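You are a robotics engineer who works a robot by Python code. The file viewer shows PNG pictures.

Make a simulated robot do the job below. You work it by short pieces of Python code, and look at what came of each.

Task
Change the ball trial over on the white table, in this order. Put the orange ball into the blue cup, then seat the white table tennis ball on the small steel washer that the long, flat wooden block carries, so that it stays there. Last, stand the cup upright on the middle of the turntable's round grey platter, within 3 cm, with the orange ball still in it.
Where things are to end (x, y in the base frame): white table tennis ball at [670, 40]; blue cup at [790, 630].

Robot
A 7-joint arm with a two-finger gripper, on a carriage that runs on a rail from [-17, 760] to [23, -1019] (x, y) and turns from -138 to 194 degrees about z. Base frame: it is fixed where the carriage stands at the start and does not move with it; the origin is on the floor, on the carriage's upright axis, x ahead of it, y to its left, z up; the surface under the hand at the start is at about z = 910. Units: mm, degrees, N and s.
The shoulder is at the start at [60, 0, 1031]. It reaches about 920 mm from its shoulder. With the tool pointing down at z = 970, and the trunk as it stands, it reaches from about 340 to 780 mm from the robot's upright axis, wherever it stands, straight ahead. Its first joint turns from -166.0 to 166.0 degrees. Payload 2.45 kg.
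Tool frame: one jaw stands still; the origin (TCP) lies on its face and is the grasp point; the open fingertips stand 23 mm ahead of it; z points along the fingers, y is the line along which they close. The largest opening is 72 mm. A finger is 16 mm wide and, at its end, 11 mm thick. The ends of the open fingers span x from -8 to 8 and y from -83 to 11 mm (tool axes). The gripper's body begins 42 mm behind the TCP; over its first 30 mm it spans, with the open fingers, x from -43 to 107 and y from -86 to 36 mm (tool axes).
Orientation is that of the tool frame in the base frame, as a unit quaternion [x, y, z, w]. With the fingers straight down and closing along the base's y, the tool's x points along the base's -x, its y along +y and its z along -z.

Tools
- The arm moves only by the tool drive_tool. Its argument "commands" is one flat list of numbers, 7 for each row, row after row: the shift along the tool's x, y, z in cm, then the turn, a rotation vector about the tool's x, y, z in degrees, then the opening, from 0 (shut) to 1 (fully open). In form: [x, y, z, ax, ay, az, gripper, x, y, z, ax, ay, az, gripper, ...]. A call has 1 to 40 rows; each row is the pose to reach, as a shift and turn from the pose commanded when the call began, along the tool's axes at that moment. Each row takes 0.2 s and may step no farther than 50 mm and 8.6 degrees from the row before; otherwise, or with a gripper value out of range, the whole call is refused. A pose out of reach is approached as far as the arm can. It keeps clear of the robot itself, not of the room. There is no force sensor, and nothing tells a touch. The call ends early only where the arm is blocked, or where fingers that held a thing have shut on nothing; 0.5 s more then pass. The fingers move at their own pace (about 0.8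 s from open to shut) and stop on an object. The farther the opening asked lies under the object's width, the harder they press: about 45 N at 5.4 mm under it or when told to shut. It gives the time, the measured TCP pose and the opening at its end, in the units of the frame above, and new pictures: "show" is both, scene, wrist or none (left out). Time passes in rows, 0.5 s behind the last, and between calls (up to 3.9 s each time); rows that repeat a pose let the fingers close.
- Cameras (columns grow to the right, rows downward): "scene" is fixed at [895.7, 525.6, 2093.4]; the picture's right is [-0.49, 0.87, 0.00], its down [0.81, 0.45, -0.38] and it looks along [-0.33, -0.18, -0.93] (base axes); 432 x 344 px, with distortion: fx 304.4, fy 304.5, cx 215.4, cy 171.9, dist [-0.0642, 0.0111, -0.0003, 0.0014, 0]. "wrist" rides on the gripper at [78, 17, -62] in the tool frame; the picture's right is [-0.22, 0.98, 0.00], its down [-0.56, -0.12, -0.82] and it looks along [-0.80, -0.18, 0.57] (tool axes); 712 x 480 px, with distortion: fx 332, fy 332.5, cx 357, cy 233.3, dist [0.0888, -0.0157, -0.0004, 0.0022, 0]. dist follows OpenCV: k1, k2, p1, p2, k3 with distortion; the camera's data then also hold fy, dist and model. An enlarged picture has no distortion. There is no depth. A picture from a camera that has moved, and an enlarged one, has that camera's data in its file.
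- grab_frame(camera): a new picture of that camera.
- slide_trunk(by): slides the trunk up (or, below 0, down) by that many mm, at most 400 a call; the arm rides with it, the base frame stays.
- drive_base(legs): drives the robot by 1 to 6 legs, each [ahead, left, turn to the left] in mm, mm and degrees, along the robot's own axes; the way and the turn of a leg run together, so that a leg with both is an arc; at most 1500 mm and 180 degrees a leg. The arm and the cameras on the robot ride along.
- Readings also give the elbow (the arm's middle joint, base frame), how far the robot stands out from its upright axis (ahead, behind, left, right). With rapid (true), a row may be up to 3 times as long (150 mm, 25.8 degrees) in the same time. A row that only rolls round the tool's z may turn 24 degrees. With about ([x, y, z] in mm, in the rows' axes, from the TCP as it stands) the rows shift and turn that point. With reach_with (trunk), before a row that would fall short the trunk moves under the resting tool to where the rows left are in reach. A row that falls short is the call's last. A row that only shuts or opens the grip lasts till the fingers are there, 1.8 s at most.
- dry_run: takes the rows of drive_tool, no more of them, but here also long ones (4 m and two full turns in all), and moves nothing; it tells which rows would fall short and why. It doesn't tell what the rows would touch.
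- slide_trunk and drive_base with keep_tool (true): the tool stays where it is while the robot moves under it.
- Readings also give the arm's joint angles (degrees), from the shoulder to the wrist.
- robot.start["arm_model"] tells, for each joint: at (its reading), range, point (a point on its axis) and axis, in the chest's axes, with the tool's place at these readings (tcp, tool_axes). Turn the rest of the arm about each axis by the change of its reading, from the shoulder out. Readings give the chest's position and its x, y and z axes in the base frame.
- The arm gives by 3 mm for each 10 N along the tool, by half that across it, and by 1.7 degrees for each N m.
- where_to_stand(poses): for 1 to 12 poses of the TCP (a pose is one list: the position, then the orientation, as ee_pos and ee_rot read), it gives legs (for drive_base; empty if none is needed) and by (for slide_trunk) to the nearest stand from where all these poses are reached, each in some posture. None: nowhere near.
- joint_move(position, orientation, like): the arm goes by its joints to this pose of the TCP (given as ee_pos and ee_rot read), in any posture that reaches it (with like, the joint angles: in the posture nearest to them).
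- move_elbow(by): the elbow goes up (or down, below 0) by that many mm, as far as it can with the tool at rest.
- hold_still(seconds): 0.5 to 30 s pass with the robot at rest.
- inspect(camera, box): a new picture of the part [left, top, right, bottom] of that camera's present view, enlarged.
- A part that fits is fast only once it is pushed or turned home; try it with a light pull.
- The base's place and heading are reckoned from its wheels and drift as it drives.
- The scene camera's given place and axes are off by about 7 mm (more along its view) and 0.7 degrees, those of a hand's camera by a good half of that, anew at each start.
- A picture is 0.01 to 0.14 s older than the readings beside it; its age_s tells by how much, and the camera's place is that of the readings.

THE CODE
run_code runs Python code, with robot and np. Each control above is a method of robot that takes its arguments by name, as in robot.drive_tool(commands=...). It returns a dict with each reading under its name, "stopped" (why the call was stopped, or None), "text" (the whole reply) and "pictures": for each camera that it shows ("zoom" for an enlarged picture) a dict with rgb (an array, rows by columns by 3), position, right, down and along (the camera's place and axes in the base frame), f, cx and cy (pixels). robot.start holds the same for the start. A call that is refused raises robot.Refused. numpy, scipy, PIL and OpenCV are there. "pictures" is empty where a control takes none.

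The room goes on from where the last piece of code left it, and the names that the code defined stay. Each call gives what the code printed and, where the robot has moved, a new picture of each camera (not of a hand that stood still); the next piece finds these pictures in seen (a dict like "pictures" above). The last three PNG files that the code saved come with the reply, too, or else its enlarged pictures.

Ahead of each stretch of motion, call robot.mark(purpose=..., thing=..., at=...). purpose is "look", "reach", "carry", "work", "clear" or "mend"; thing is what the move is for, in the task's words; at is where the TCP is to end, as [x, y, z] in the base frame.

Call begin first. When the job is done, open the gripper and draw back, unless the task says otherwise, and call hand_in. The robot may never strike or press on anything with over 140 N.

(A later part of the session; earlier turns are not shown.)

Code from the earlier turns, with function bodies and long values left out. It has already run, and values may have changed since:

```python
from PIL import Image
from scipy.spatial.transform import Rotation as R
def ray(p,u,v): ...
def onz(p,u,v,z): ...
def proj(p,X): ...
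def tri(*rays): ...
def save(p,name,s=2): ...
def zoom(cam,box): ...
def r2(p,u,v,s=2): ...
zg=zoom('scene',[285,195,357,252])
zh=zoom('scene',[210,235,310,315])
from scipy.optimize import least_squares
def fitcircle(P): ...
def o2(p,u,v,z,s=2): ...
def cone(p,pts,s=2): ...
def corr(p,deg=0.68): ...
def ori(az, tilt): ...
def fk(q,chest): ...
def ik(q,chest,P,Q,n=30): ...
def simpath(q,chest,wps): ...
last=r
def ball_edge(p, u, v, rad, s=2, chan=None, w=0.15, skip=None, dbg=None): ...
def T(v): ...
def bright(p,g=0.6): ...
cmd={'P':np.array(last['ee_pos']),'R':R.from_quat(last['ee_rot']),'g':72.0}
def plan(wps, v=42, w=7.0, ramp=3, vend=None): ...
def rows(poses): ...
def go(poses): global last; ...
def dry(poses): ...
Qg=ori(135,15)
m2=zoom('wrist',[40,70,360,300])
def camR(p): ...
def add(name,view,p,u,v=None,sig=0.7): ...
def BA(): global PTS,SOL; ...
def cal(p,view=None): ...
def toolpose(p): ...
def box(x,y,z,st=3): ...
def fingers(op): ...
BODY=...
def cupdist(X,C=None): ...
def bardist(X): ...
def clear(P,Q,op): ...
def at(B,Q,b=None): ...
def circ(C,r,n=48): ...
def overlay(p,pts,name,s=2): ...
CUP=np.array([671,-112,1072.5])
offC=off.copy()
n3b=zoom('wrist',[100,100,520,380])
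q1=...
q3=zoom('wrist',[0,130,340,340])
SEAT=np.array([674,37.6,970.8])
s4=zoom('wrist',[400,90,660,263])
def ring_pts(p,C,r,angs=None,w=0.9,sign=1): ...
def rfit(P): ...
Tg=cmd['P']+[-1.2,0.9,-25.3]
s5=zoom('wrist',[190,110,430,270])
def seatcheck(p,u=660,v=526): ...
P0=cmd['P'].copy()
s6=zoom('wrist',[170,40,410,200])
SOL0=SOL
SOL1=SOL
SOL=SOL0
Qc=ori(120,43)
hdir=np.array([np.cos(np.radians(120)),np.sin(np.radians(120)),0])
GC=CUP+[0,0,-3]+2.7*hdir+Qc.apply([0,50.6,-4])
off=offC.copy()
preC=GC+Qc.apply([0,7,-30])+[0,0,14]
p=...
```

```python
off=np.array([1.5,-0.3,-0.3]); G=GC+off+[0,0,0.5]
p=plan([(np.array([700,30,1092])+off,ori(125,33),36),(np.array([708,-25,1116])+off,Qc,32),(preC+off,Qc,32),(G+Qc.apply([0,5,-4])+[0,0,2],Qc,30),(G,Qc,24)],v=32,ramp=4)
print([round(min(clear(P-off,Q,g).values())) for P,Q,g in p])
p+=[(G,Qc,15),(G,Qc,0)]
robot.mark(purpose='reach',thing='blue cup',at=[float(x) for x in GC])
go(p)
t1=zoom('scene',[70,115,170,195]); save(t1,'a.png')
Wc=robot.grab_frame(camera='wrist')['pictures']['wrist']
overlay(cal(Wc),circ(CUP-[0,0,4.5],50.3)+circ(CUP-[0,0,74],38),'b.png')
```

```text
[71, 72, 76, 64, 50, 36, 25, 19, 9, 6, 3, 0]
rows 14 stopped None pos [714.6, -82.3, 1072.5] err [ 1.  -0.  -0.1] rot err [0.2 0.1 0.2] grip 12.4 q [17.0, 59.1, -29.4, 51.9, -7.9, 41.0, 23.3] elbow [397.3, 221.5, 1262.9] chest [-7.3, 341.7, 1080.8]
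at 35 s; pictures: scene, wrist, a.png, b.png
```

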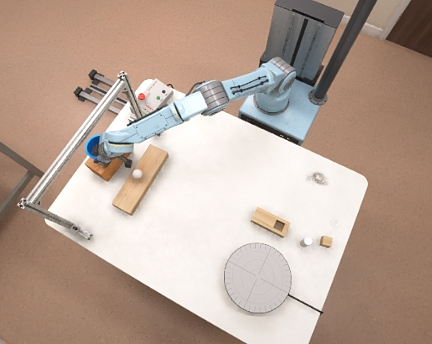

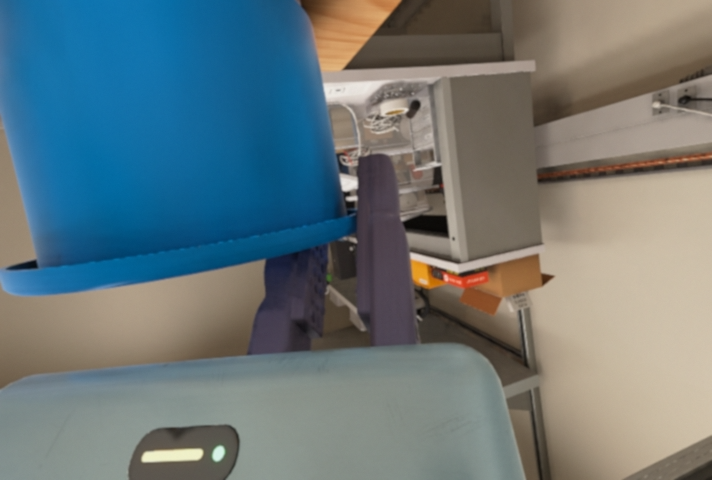

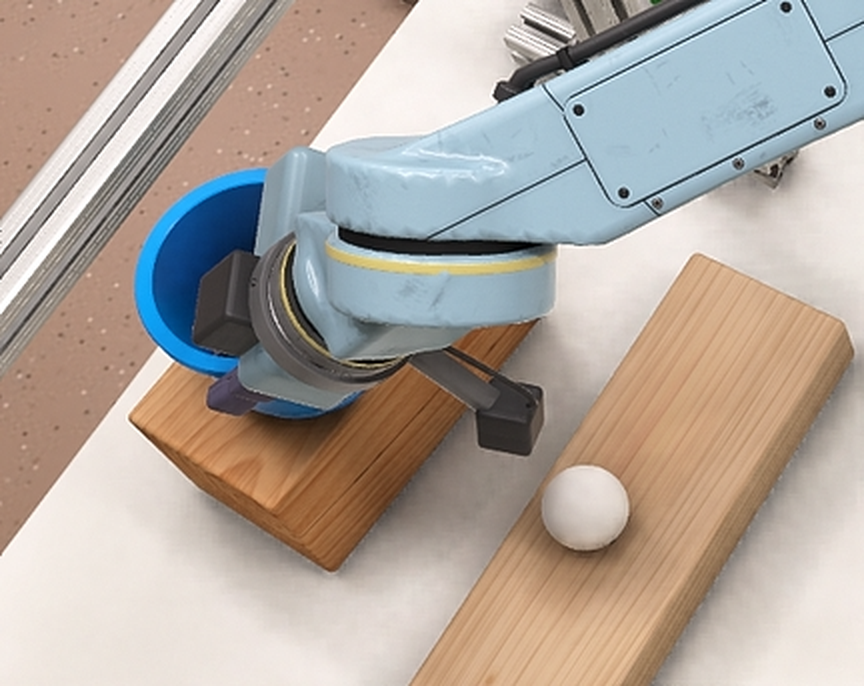

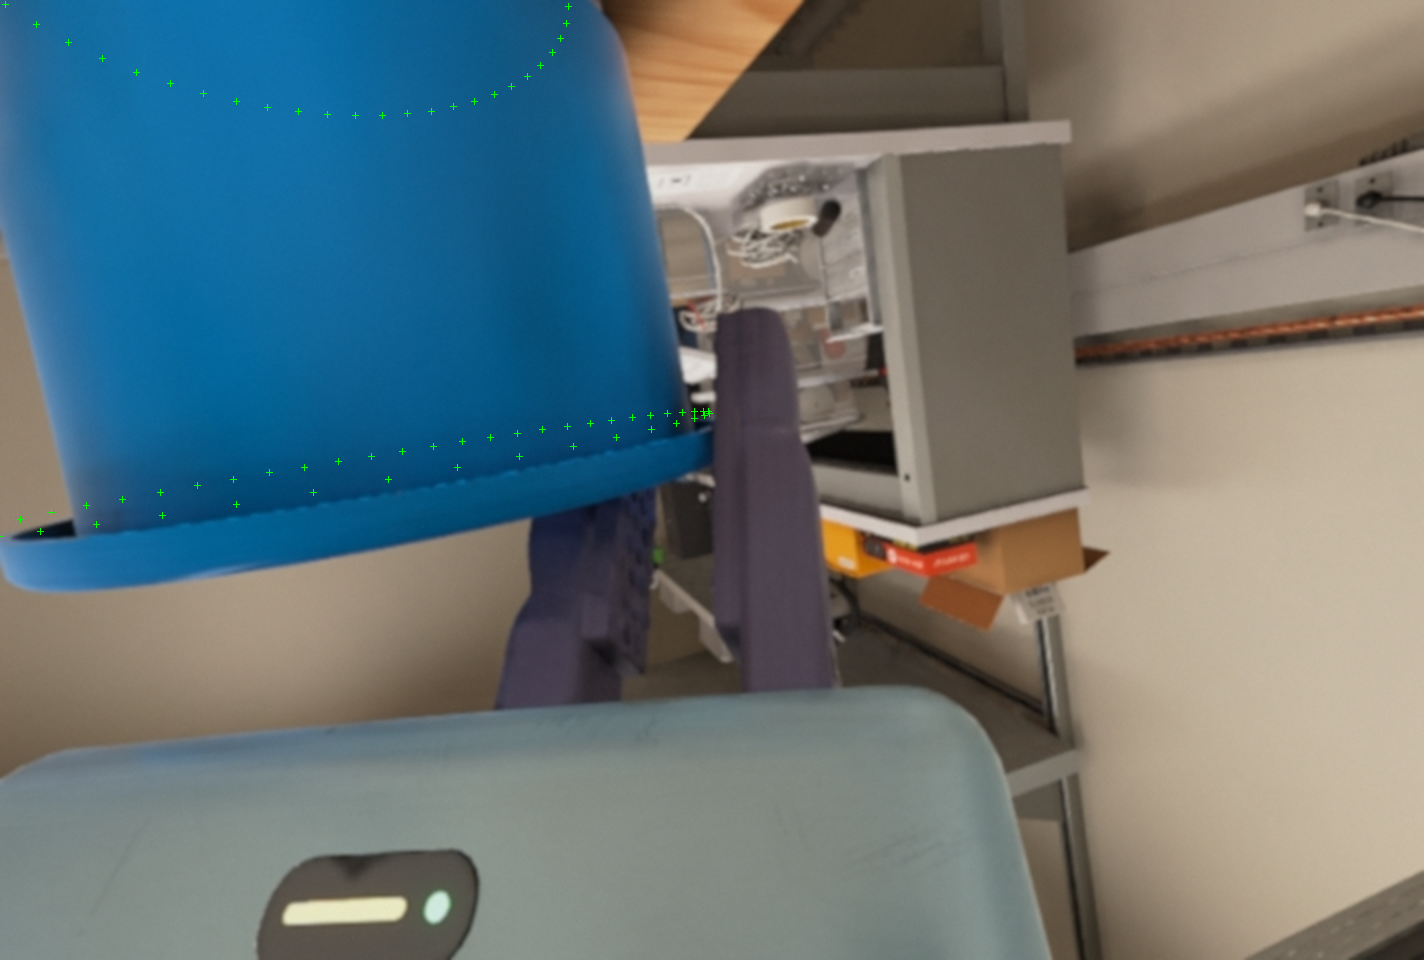

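```python
TT=np.array([787.3,628.1,964.0]); Gc=cmd['P'].copy()
Pt,Qt=toolpose(Wc); print(Pt-cmd['P'])
cb=Qc.inv().apply(np.array([672,-111.5,997.8])-np.array([713.5,-82,1072.3])); print(cb)
Qe=ori(192,43); End=TT-Qe.apply(cb)
robot.mark(purpose='carry',thing='blue cup',at=[float(x) for x in End])
go(plan([(Gc+[0,2,10],Qc,0),(Gc+[0,14,22],Qc,0)],v=14,ramp=2))
Wd=robot.grab_frame(camera='wrist')['pictures']['wrist']
Image.fromarray(((Wc['rgb'].astype(int)+Wd['rgb'])//2).astype(np.uint8)).resize((1424,960)).save('a.png')
```

```text
[1.4 1.1 1.2]
[ 47.3 -50.7  57.8]
rows 4 stopped None pos [713.4, -66.9, 1094.7] err [-0.2  1.4  0.1] rot err [ 0.3 -0.1  0.3] grip 9.3 q [15.4, 56.6, -30.0, 53.3, -8.5, 42.5, 23.1] elbow [391.3, 233.5, 1276.0] chest [-7.1, 341.6, 1080.7]
at 36 s; pictures: scene, wrist, a.png
```

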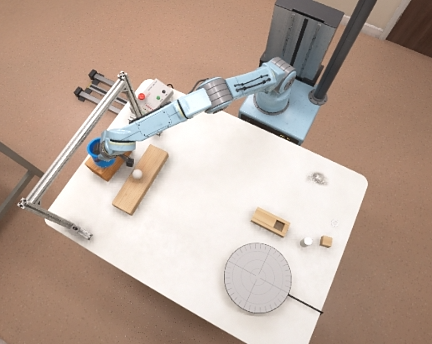

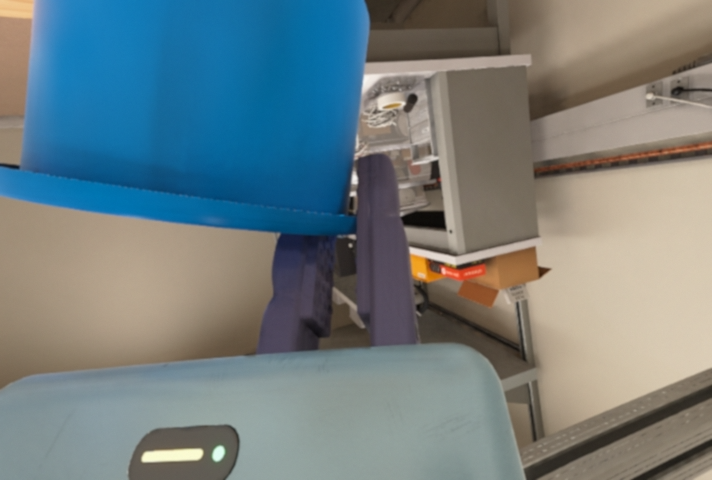

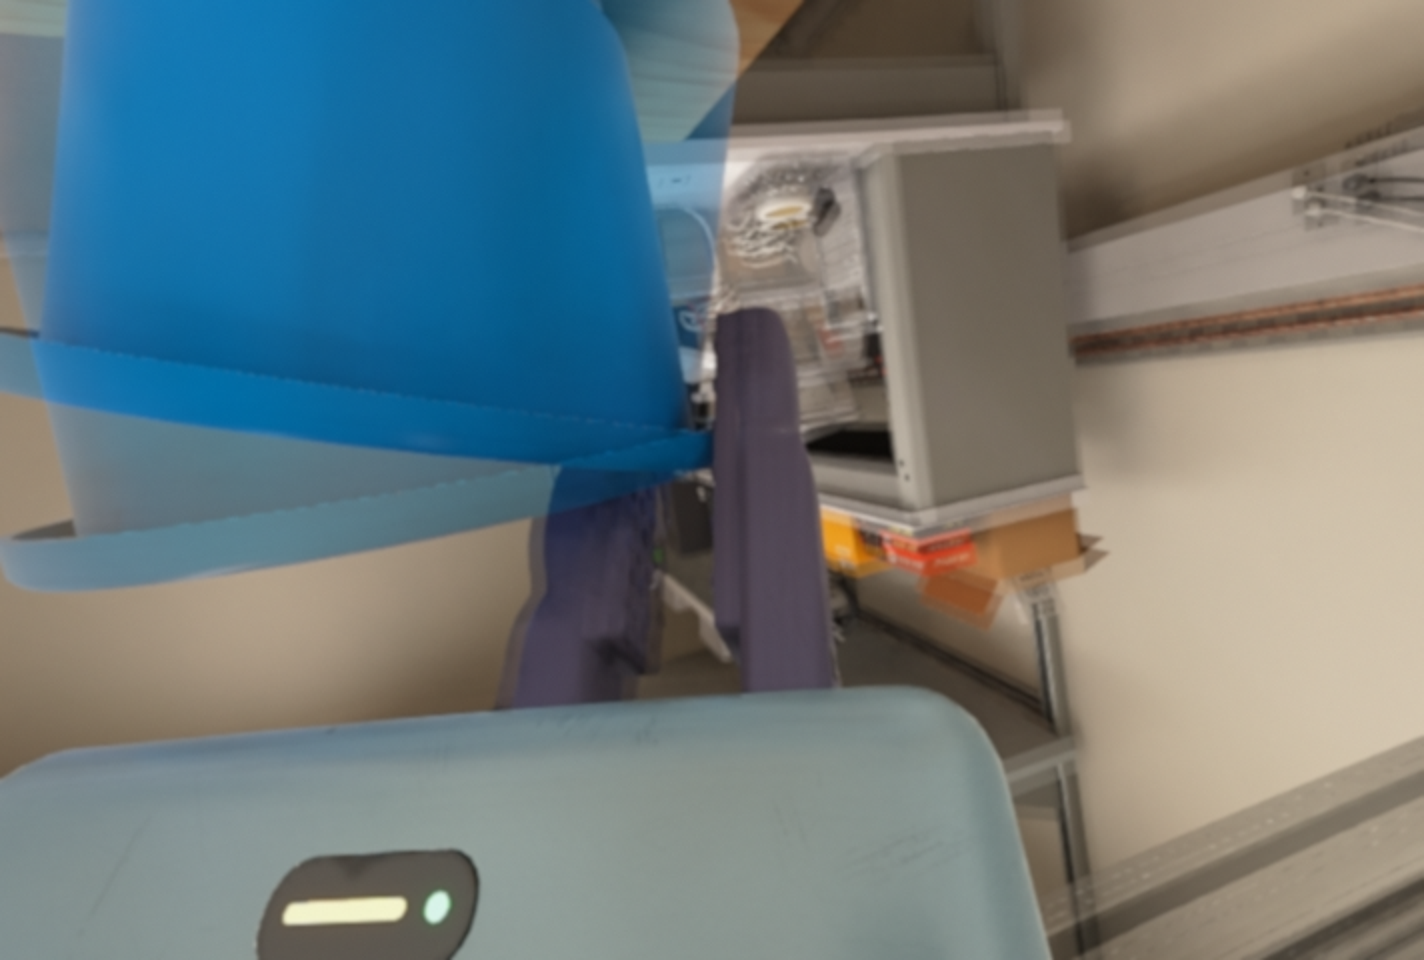

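```python
u1=zoom('wrist',[0,0,420,283]); save(u1,'a.png')
u2=zoom('scene',[70,122,142,179]); save(u2,'b.png')
u3=zoom('wrist',[260,140,440,260]); save(bright(u3),'c.png')
```

```text
at 36 s; pictures: a.png, b.png, c.png
```

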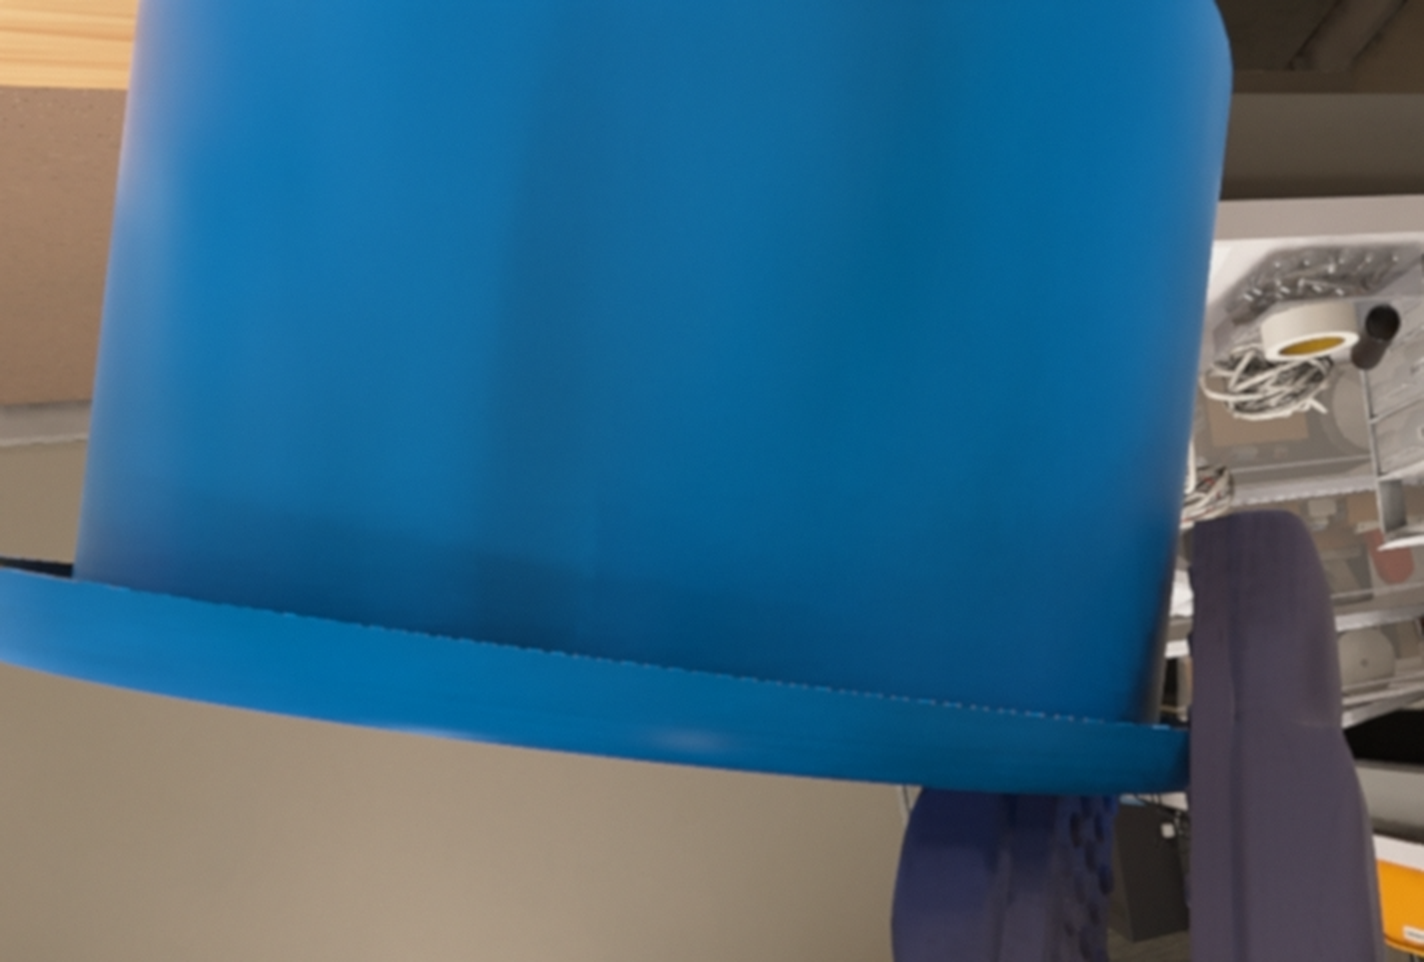

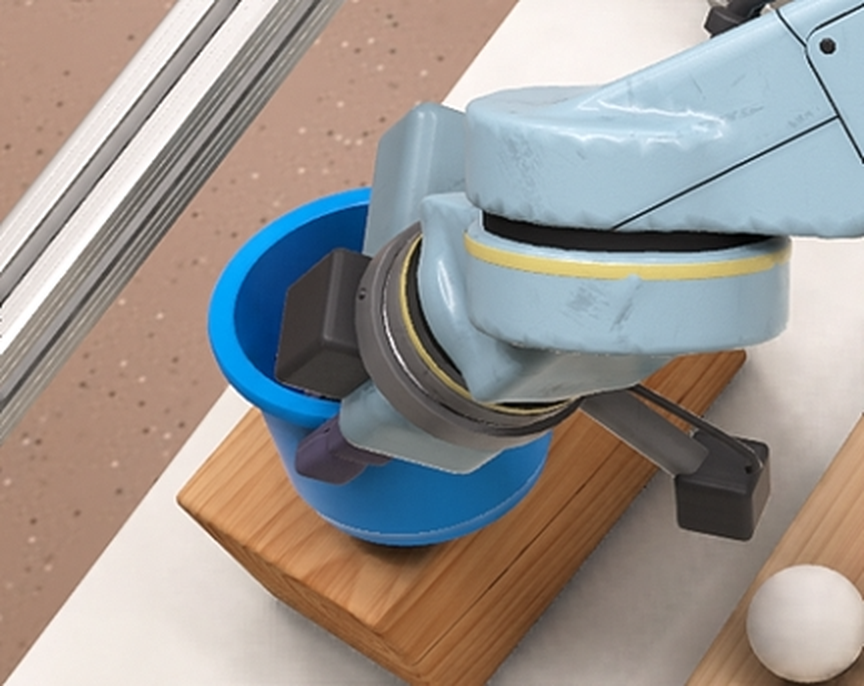

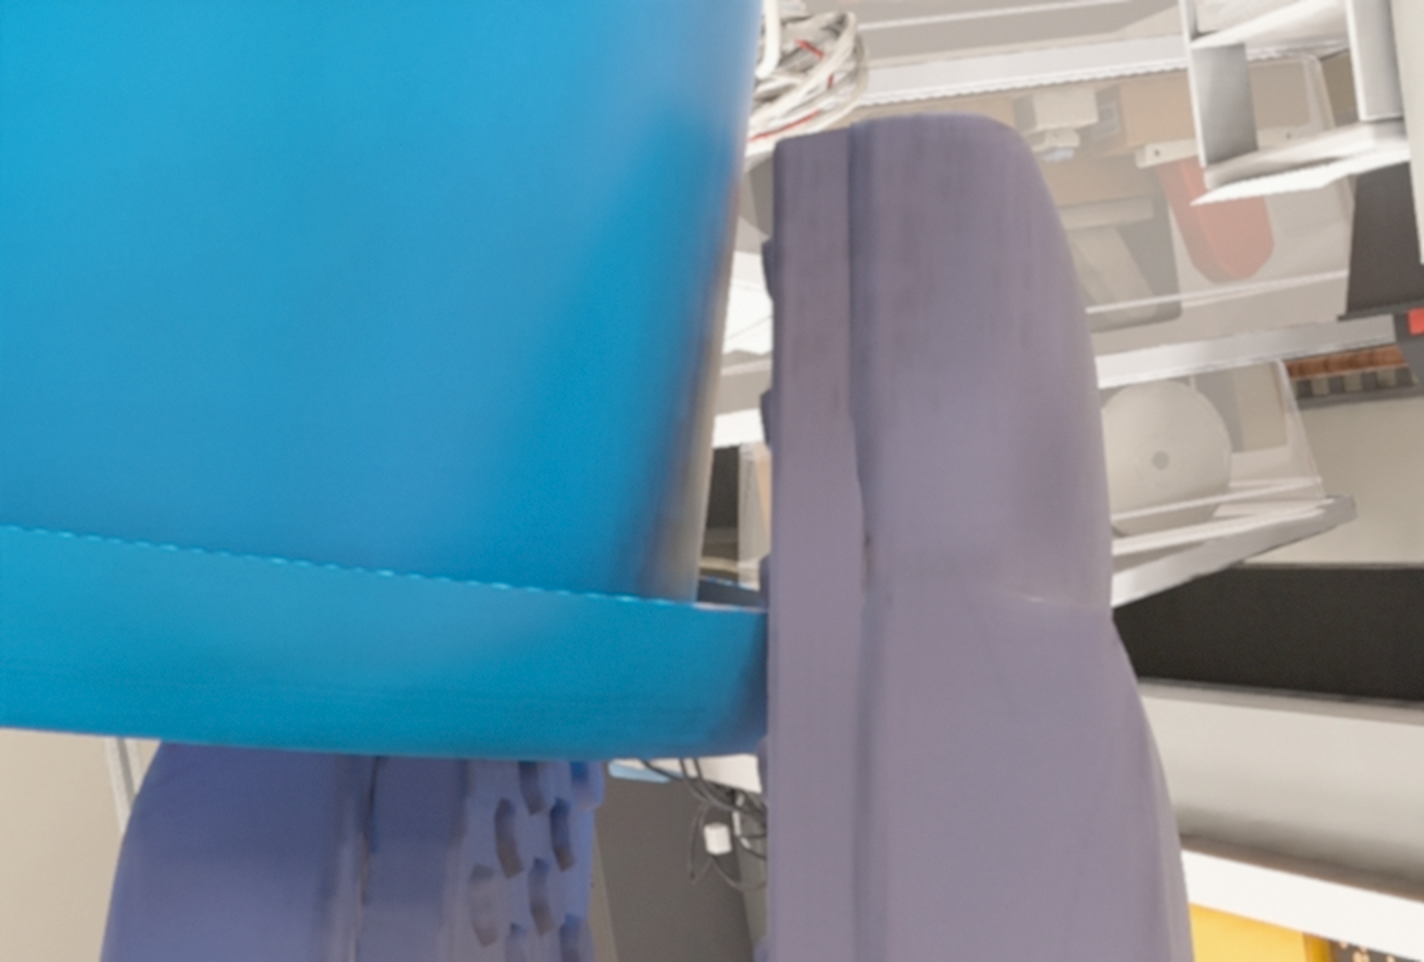

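```python
def cupres(p,x,lip,sil,r0,k):
    C=x[:3];Rr=R.from_rotvec([x[3],x[4],0]);out=[]
    a=np.linspace(0,2*np.pi,1440);ring=C+Rr.apply(np.c_[50.3*np.cos(a),50.3*np.sin(a),0*a])
    o=np.array(p['position']); near=((ring-C)@(o-C))>50.3**2*0.8; ring=ring[near]; ax=Rr.apply([0,0,1])
    for q in lip:
        o,d=r2(p,*q);ol=Rr.inv().apply(o-C);dl=Rr.inv().apply(d)
        A=dl[:2]@dl[:2];B=ol[:2]@dl[:2];Cc=ol[:2]@ol[:2]-50.3**2
        t=(-B-np.sqrt(max(B*B-A*Cc,0)))/A; out.append(ol[2]+t*dl[2])
    for q in sil:
        o,d=r2(p,*q);ol=Rr.inv().apply(o-C);dl=Rr.inv().apply(d);t=-(ol[:2]@dl[:2])/(dl[:2]@dl[:2]);X=ol+t*dl
        out.append(np.linalg.norm(X[:2])-(r0+k*X[2]))
    return np.array(out)
lipc=[(76,536),(200,519),(400,490),(560,463),(690,433)];silc=[(76,530),(40,385),(5,245),(692,425),(660,245),(630,80)]
lipu=[(74,580),(290,614),(600,659),(900,698),(1155,725)];silu=[(75,570),(105,290),(135,20),(1157,715),(1192,410),(1229,100)]
def fitcup(p,lip,sil,x0):
    s=least_squares(lambda x:cupres(cal(p),x,lip,sil,44.6,x[5]),[*x0,0,0,0.02]);x=s.x;Rr=R.from_rotvec([x[3],x[4],0]);Pt,Qt=toolpose(p)
    print('lip centre',x[:3],'tilt',np.degrees(x[3:5]),'k',round(x[5],3),'res',np.abs(s.fun).max().round(2),'in tool',Qt.inv().apply(x[:3]-Pt))
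    return Qt.inv().apply(x[:3]-Pt),Qt.inv().apply(Rr.apply([0,0,1])),x[:3],Rr
Fc=fitcup(Wc,lipc,silc,[671,-112,1069]); Fu=fitcup(u1,lipu,silu,[671,-98,1080])
hh=Fc[2][2]-998.5; print(hh)
print('lowest base point',min(Fu[2][2]+Fu[3].apply(np.array(circ([0,0,-hh],38)))[:,2]))
overlay(cal(u2,'s'),list(Fu[2]+Fu[3].apply(np.array(circ([0,0,0],50.3)+circ([0,0,-hh],38)))),'a.png')
overlay(cal(m2,'w2'),circ([671,-112,998],38)+circ([671,-112,1008],42),'b.png')
```

```text
lip centre [ 673.9 -113.  1069.4] tilt [ 0.1 -0.5] k 0.031 res 0.16 in tool [ -2.  -51.6   7.9]
lip centre [ 676.5  -97.5 1078.6] tilt [  4.2 -17. ] k 0.03 res 0.05 in tool [  7.6 -48.7  16.1]
70.86816344911404
lowest base point 999.5467129623734
at 36 s; pictures: a.png, b.png
```

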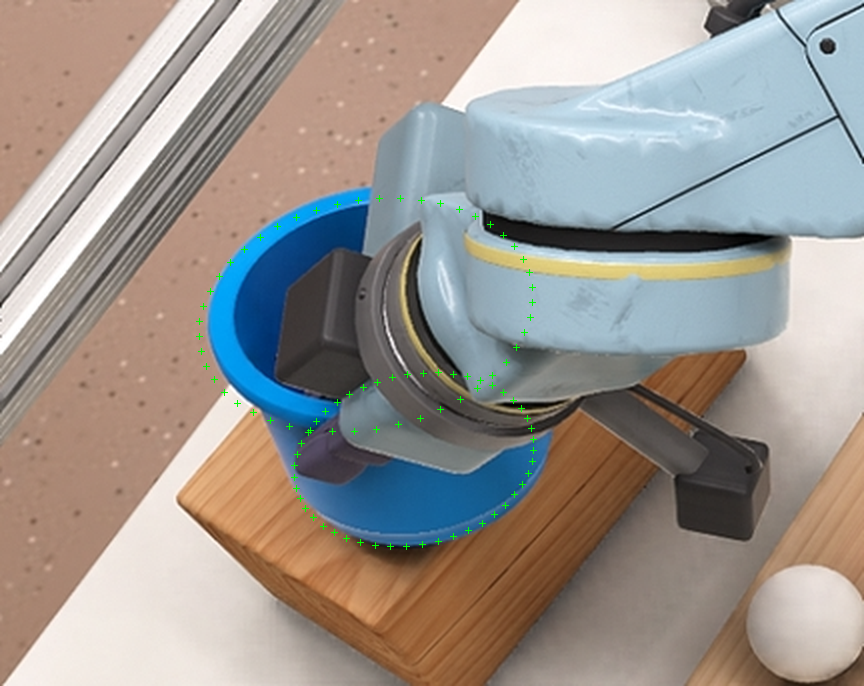

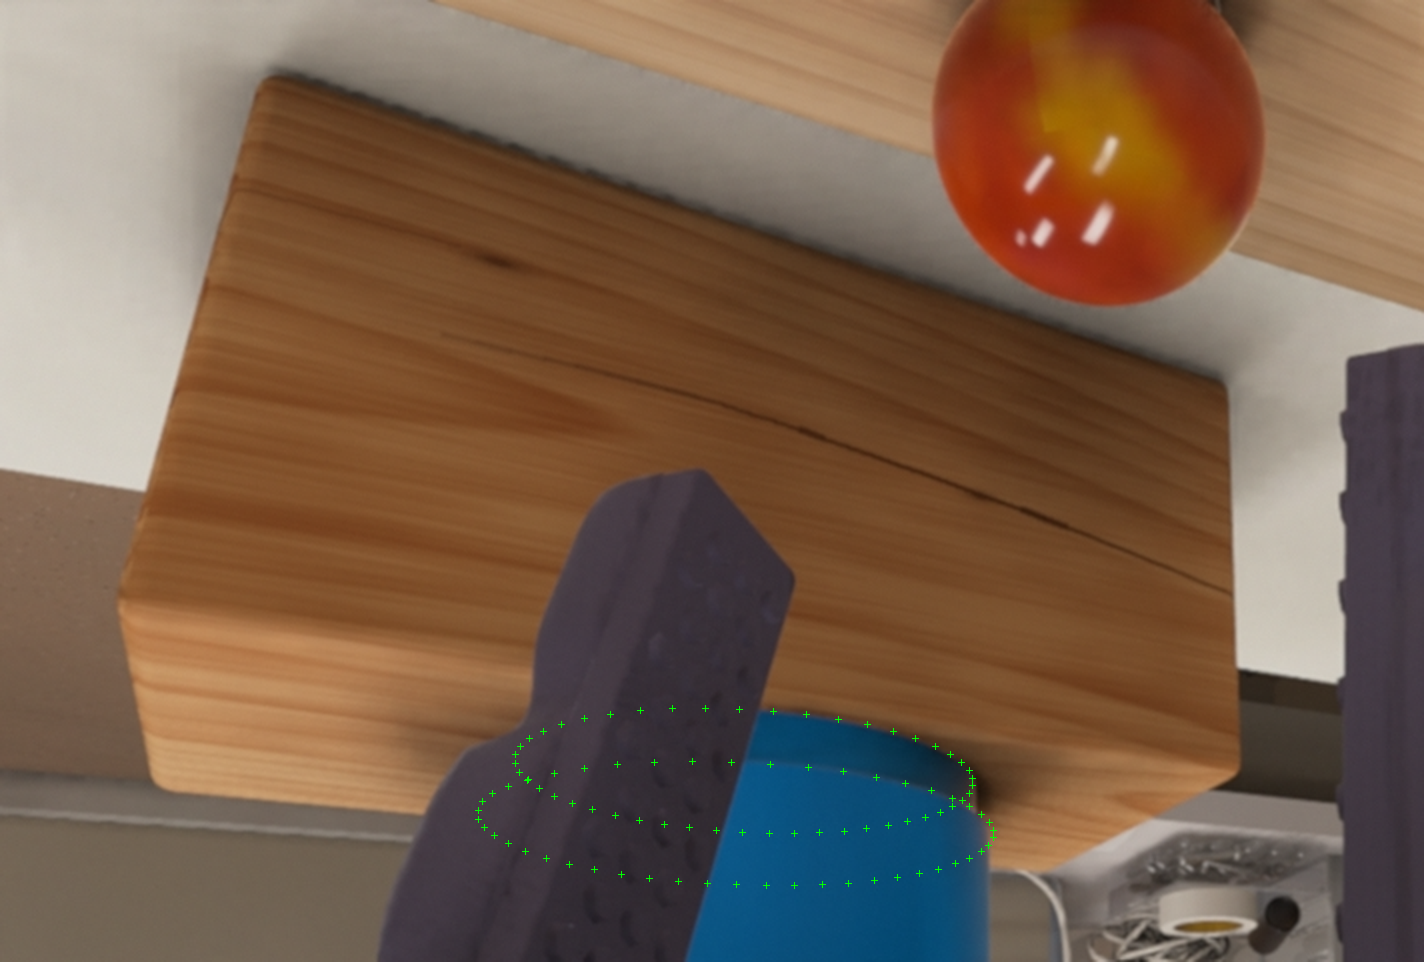

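```python
def righted(Q,axt):
    a=Q.apply(axt);v=np.cross(a,[0,0,1.]);return R.from_rotvec(v/np.linalg.norm(v)*np.arcsin(np.linalg.norm(v)))*Q
Qr=righted(Qc,Fu[1]); P1=cmd['P']+[-6,16,5]
p=plan([(P1,Qr,0)],v=14,w=6,ramp=2)
for P,Q,g in p: c=clear(P,Q,9); print(P,round(c['bar']),round(c['wrist']))
Qe=R.from_euler('z',80,degrees=True)*Qr; End=TT+[0,0,hh]-Qe.apply(Fu[0]); print(End,End+Qe.apply([0,0,-181]))
dry(p+[(np.array([720,250,1125]),R.from_euler('z',30,degrees=True)*Qr,0),(End+[0,0,60],Qe,0),(End,Qe,0)])
go(p)
v1=zoom('wrist',[0,0,420,283])
Image.fromarray(((u1['rgb'].astype(int)+v1['rgb'])//2).astype(np.uint8)).resize((1424,962)).save('a.png')
v2=zoom('scene',[70,122,160,194]); save(v2,'b.png')
```

```text
[ 713.   -66.6 1095.2] 38 58
[ 711.4  -62.5 1096.4] 40 64
[ 709.6  -57.6 1098. ] 41 72
[ 708.2  -53.8 1099.2] 38 78
[ 707.6  -52.3 1099.6] 37 80
[ 765.4  675.  1037.7] [ 647.4  673.7 1174.9]
every row is in reach
rows 5 stopped None pos [705.4, -52.3, 1099.9] err [-2.2 -0.   0.3] rot err [ 0.  -0.1 -0.2] grip 9.3 q [13.0, 61.6, -35.6, 42.2, -19.6, 65.2, 12.5] elbow [407.8, 238.0, 1249.9] chest [-7.0, 341.4, 1080.7]
at 38 s; pictures: scene, wrist, a.png, b.png
```

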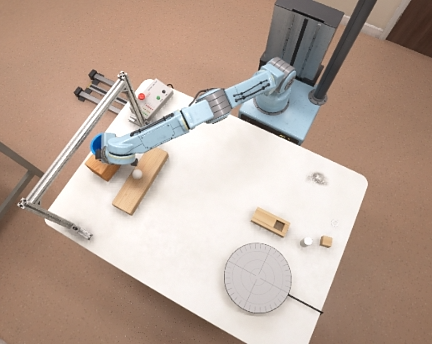

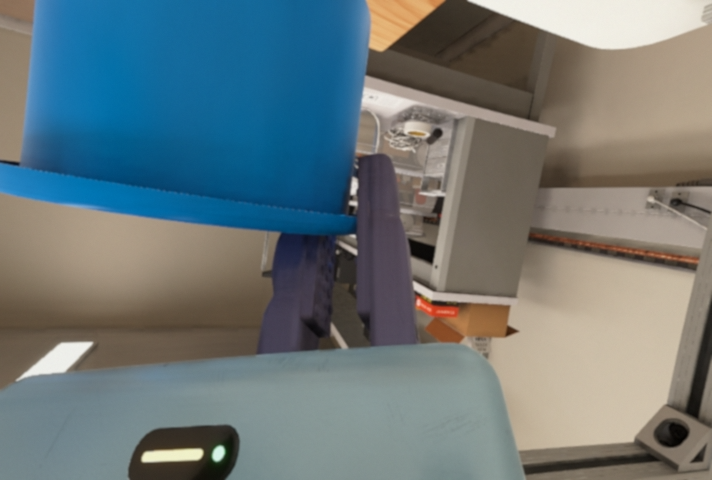

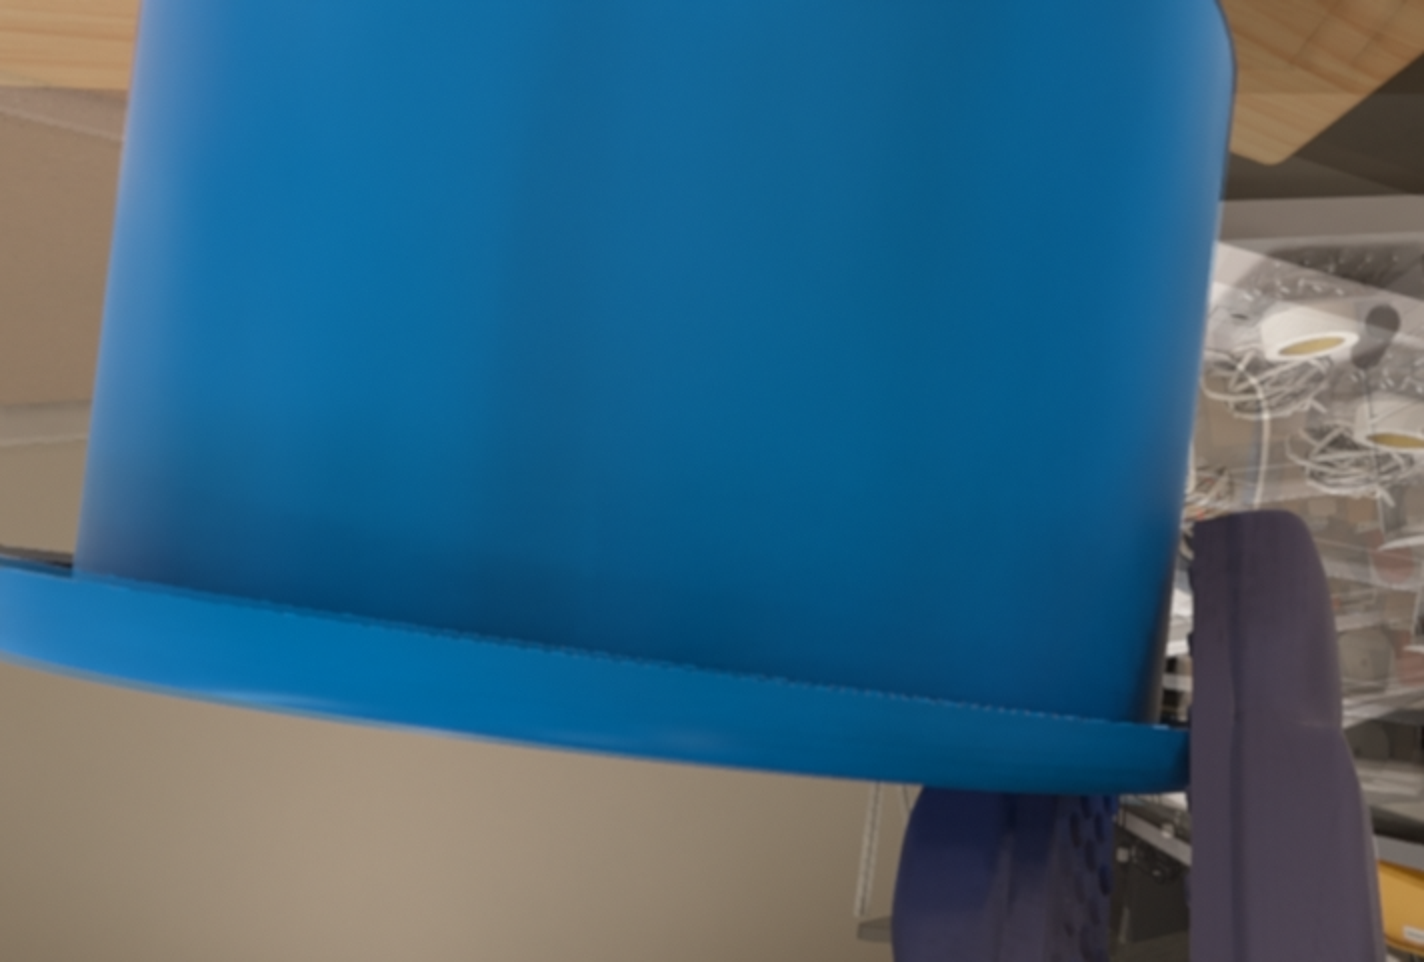

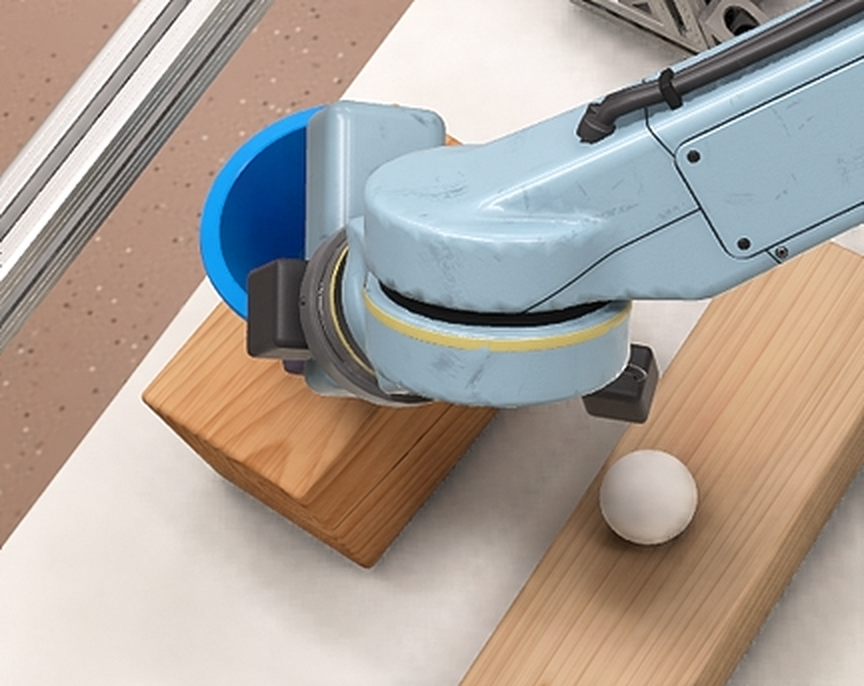

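```python
def yaw(a): return R.from_euler('z',a,degrees=True)*Qr
p=plan([([706,30,1116],yaw(4),0),([725,340,1118],yaw(42),0),(End+[-5,-55,58],yaw(76),0),(End+[0,0,12],Qe,0)],v=42,ramp=5); dry(p)
print([round(clear(P,Q,9)['bar']) for P,Q,g in p[:6]])
robot.mark(purpose='carry',thing='blue cup',at=[float(x) for x in End])
go(p)
v3=zoom('wrist',[0,0,420,283]); save(v3,'a.png')
v4=zoom('scene',[205,225,315,313]); save(v4,'b.png')
We=robot.grab_frame(camera='wrist')['pictures']['wrist']
overlay(cal(We),circ(TT,119,120),'c.png')
```

```text
every row is in reach
[40, 47, 59, 78, 109, 143]
rows 23 stopped None pos [762.8, 674.6, 1049.4] err [-2.6 -0.4 -0.3] rot err [-0.2  0.1 -0. ] grip 9.3 q [-34.0, 58.1, -13.0, 53.0, -25.3, 40.2, 3.8] elbow [357.4, 541.7, 1263.6] chest [-7.1, 341.7, 1080.7]
Traceback (most recent call last):
  File "code32", line 10, in <module>
    overlay(cal(We),circ(TT,119,120),'c.png')
    ~~~~~~~^^^^^^^^^^^^^^^^^^^^^^^^^^^^^^^^^^
  File "code17", line 9, in overlay
    q=(proj(p,X)+.5)*s-.5; cv2.drawMarker(I,(int(round(q[0])),int(round(q[1]))),(0,255,0),cv2.MARKER_CROSS,7,1)
                           ~~~~~~~~~~~~~~^^^^^^^^^^^^^^^^^^^^^^^^^^^^^^^^^^^^^^^^^^^^^^^^^^^^^^^^^^^^^^^^^^^^^^
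cv2.error: OpenCV(4.12.0) :-1: error: (-5:Bad argument) in function 'drawMarker'
> Overload resolution failed:
>  - Can't parse 'position'. Sequence item with index 0 has a wrong type
>  - Can't parse 'position'. Sequence item with index 0 has a wrong type
at 43 s; pictures: scene, wrist, a.png, b.png
```

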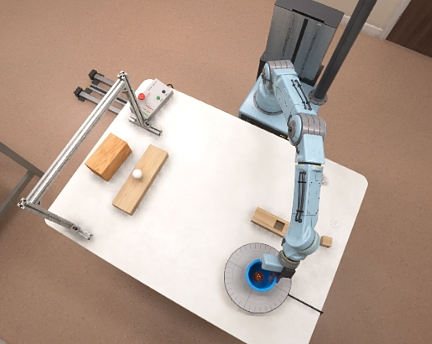

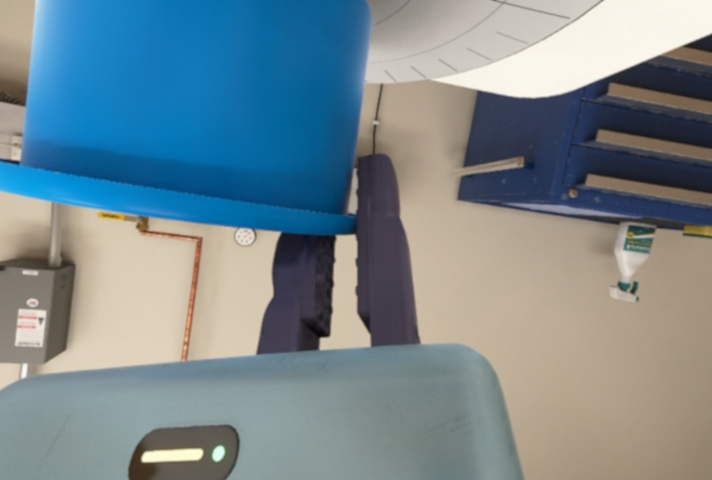

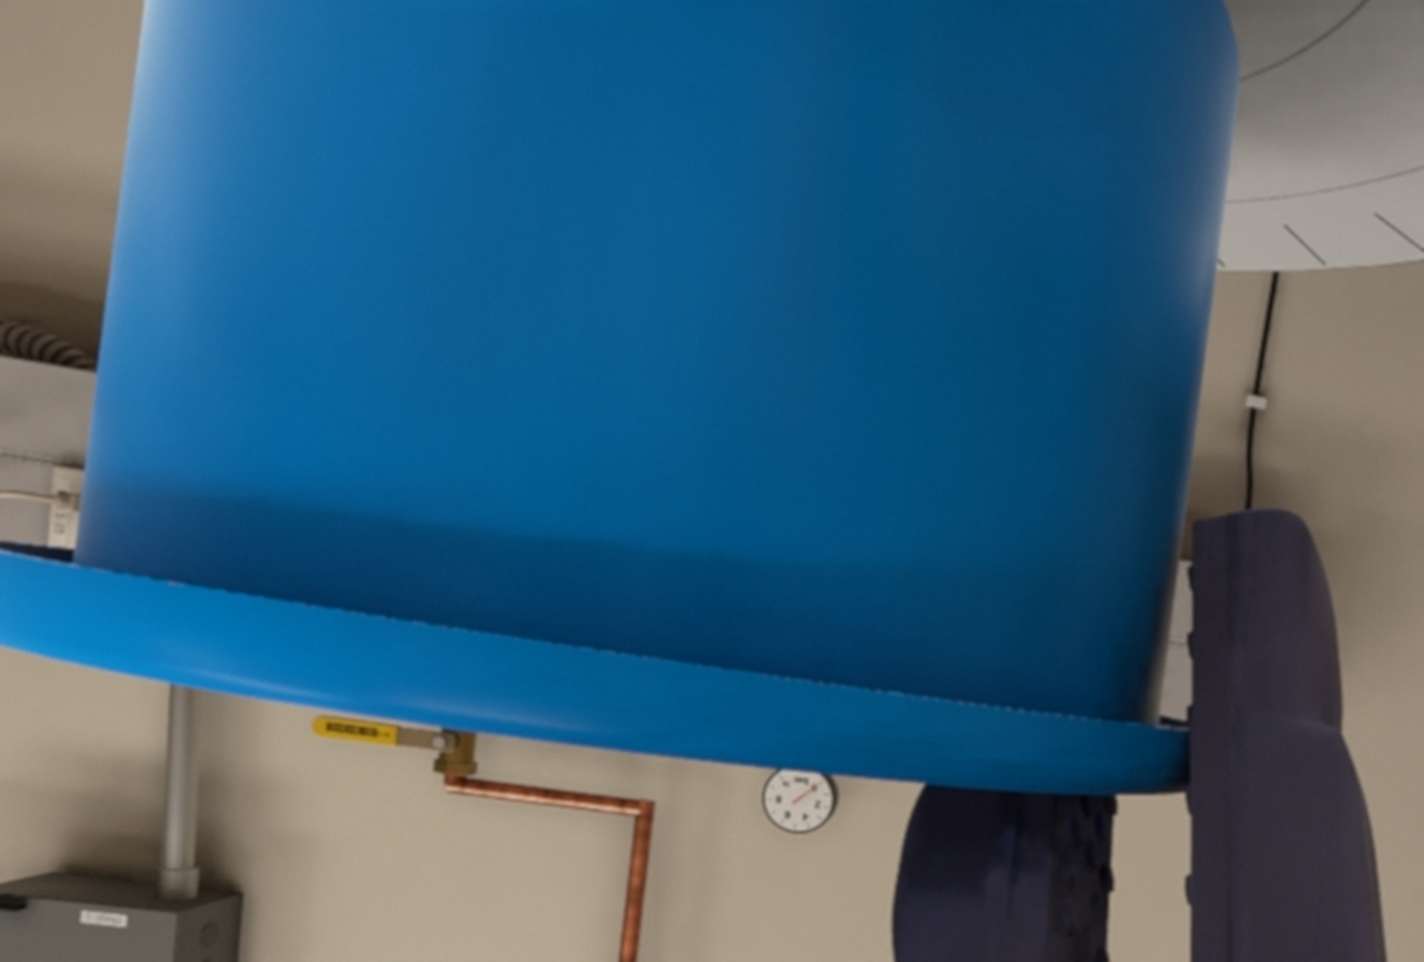

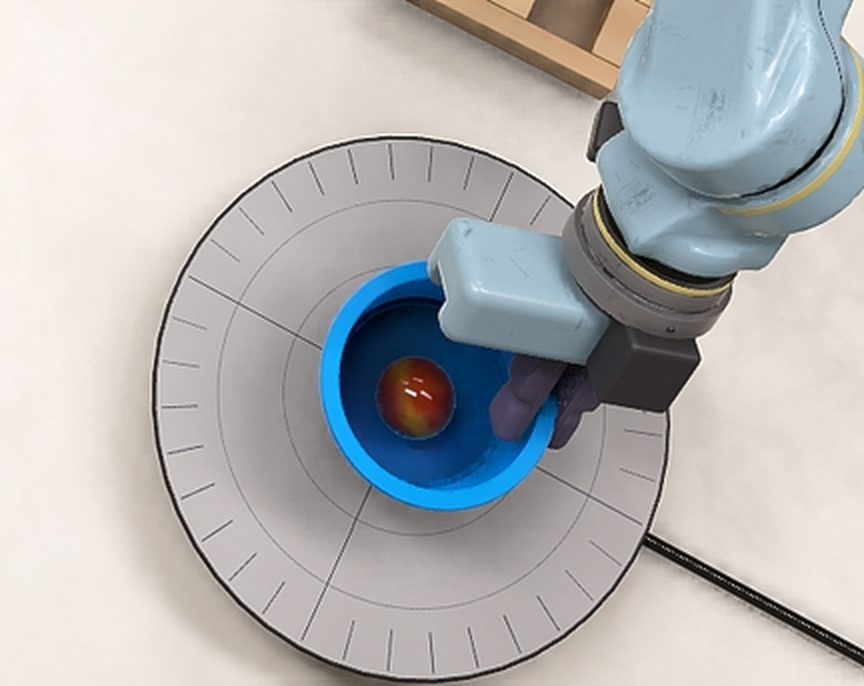

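```python
lipv=[(76,563),(300,602),(600,651),(900,693),(1160,725)];silv=[(77,555),(110,290),(143,20),(1160,712),(1197,410),(1236,100)]
Fv=fitcup(v3,lipv,silv,[785,628,1047])
print('base centre',Fv[2]+Fv[3].apply([0,0,-hh]))
overlay(cal(We),[X for X in circ(TT,119,120) if X[0]>760],'a.png')
SOL=SOL1
print('tt',o2(cal(zh,'s'),409,353,964), 'rim',fitcircle([o2(cal(v4,'s'),*q,1051) for q in [(321,380),(345,297),(420,259),(360,474),(445,511),(520,478),(555,410)]]))
SOL=SOL0
```

```text
lip centre [ 785.4  628.5 1045.8] tilt [0.6 0.4] k 0.035 res 0.06 in tool [  8.1 -48.2  16.5]
base centre [784.9 629.3 975. ]
tt [787.2 628.2 964. ] rim (array([784.3, 627.1,  50.9]), np.float64(0.9413385151841567))
at 43 s; pictures: a.png
```

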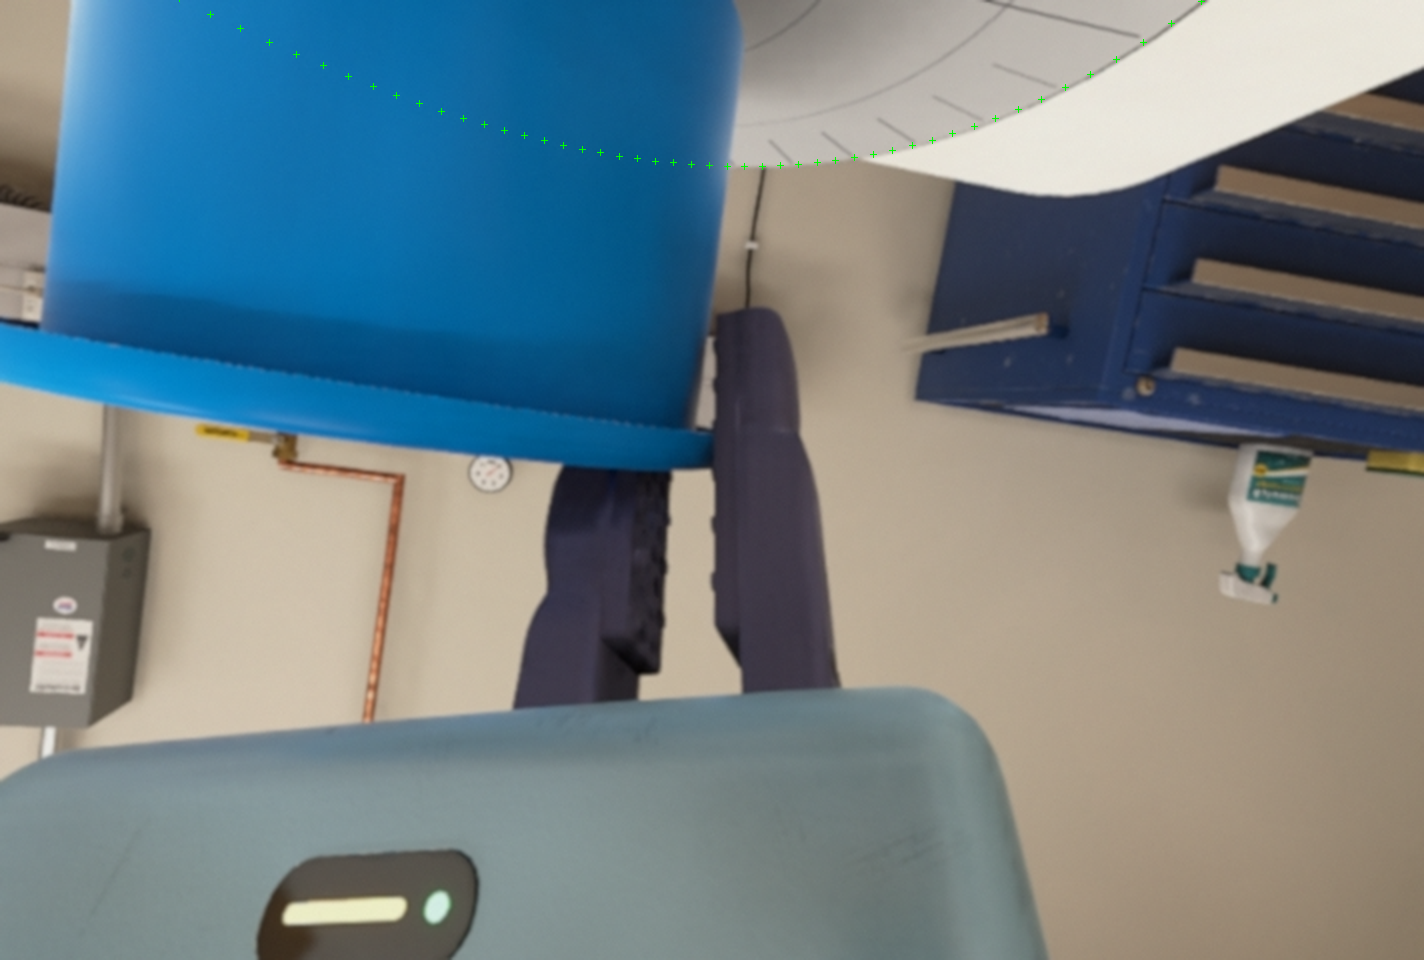

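```python
Pd=cmd['P']+[2.5,-0.5,-11.5]
go(plan([(Pd,Qe,0)],v=7,ramp=2))
if last['stopped'] is None:
    CUP=np.array([787.3,628.5,964+75.])
    p=[(Pd,Qe,20),(Pd+Qe.apply([0,3,0]),Qe,30),(Pd+Qe.apply([0,6,-9]),Qe,32),(Pd+Qe.apply([0,7,-28])+[0,0,6],Qe,32),(Pd+Qe.apply([0,7,-55])+[0,0,18],Qe,40),(Pd+Qe.apply([0,7,-85])+[0,0,32],Qe,55),(Pd+Qe.apply([0,7,-108])+[0,0,42],Qe,68),(Pd+Qe.apply([0,7,-118])+[0,0,46],Qe,72)]
    print([{k:round(v) for k,v in clear(P+[-2,0,0],Q,g).items() if k in('fix','mov','body')} for P,Q,g in p])
    robot.mark(purpose='clear',thing='blue cup',at=[float(x) for x in p[-1][0]])
    go(p)
e1=zoom('scene',[205,225,315,313]); save(e1,'a.png')
e2=zoom('scene',[105,145,177,202]); save(e2,'b.png')
e3=zoom('scene',[0,0,432,344]); save(e3,'c.png')
```

```text
rows 4 stopped None pos [768.1, 674.9, 1038.6] err [0.2 0.4 0.4] rot err [-0.2  0.1 -0. ] grip 9.3 q [-33.8, 59.4, -13.0, 52.3, -25.1, 39.5, 4.2] elbow [361.8, 543.1, 1252.1] chest [-7.0, 341.6, 1080.7]
[{'fix': -1, 'mov': 9, 'body': 26}, {'fix': 1, 'mov': 15, 'body': 26}, {'fix': 4, 'mov': 14, 'body': 34}, {'fix': 8, 'mov': 17, 'body': 58}, {'fix': 39, 'mov': 46, 'body': 95}, {'fix': 79, 'mov': 87, 'body': 133}, {'fix': 109, 'mov': 119, 'body': 163}, {'fix': 122, 'mov': 132, 'body': 176}]
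rows 8 stopped None pos [685.6, 681.6, 1172.9] err [-3.   1.6  1.3] rot err [ 0.1 -0.2  0.1] grip 72.2 q [-40.9, 41.5, -15.7, 65.3, -27.9, 46.1, 3.4] elbow [282.7, 528.9, 1363.3] chest [-7.3, 341.6, 1080.7]
at 46 s; pictures: scene, wrist, a.png, b.png, c.png
```

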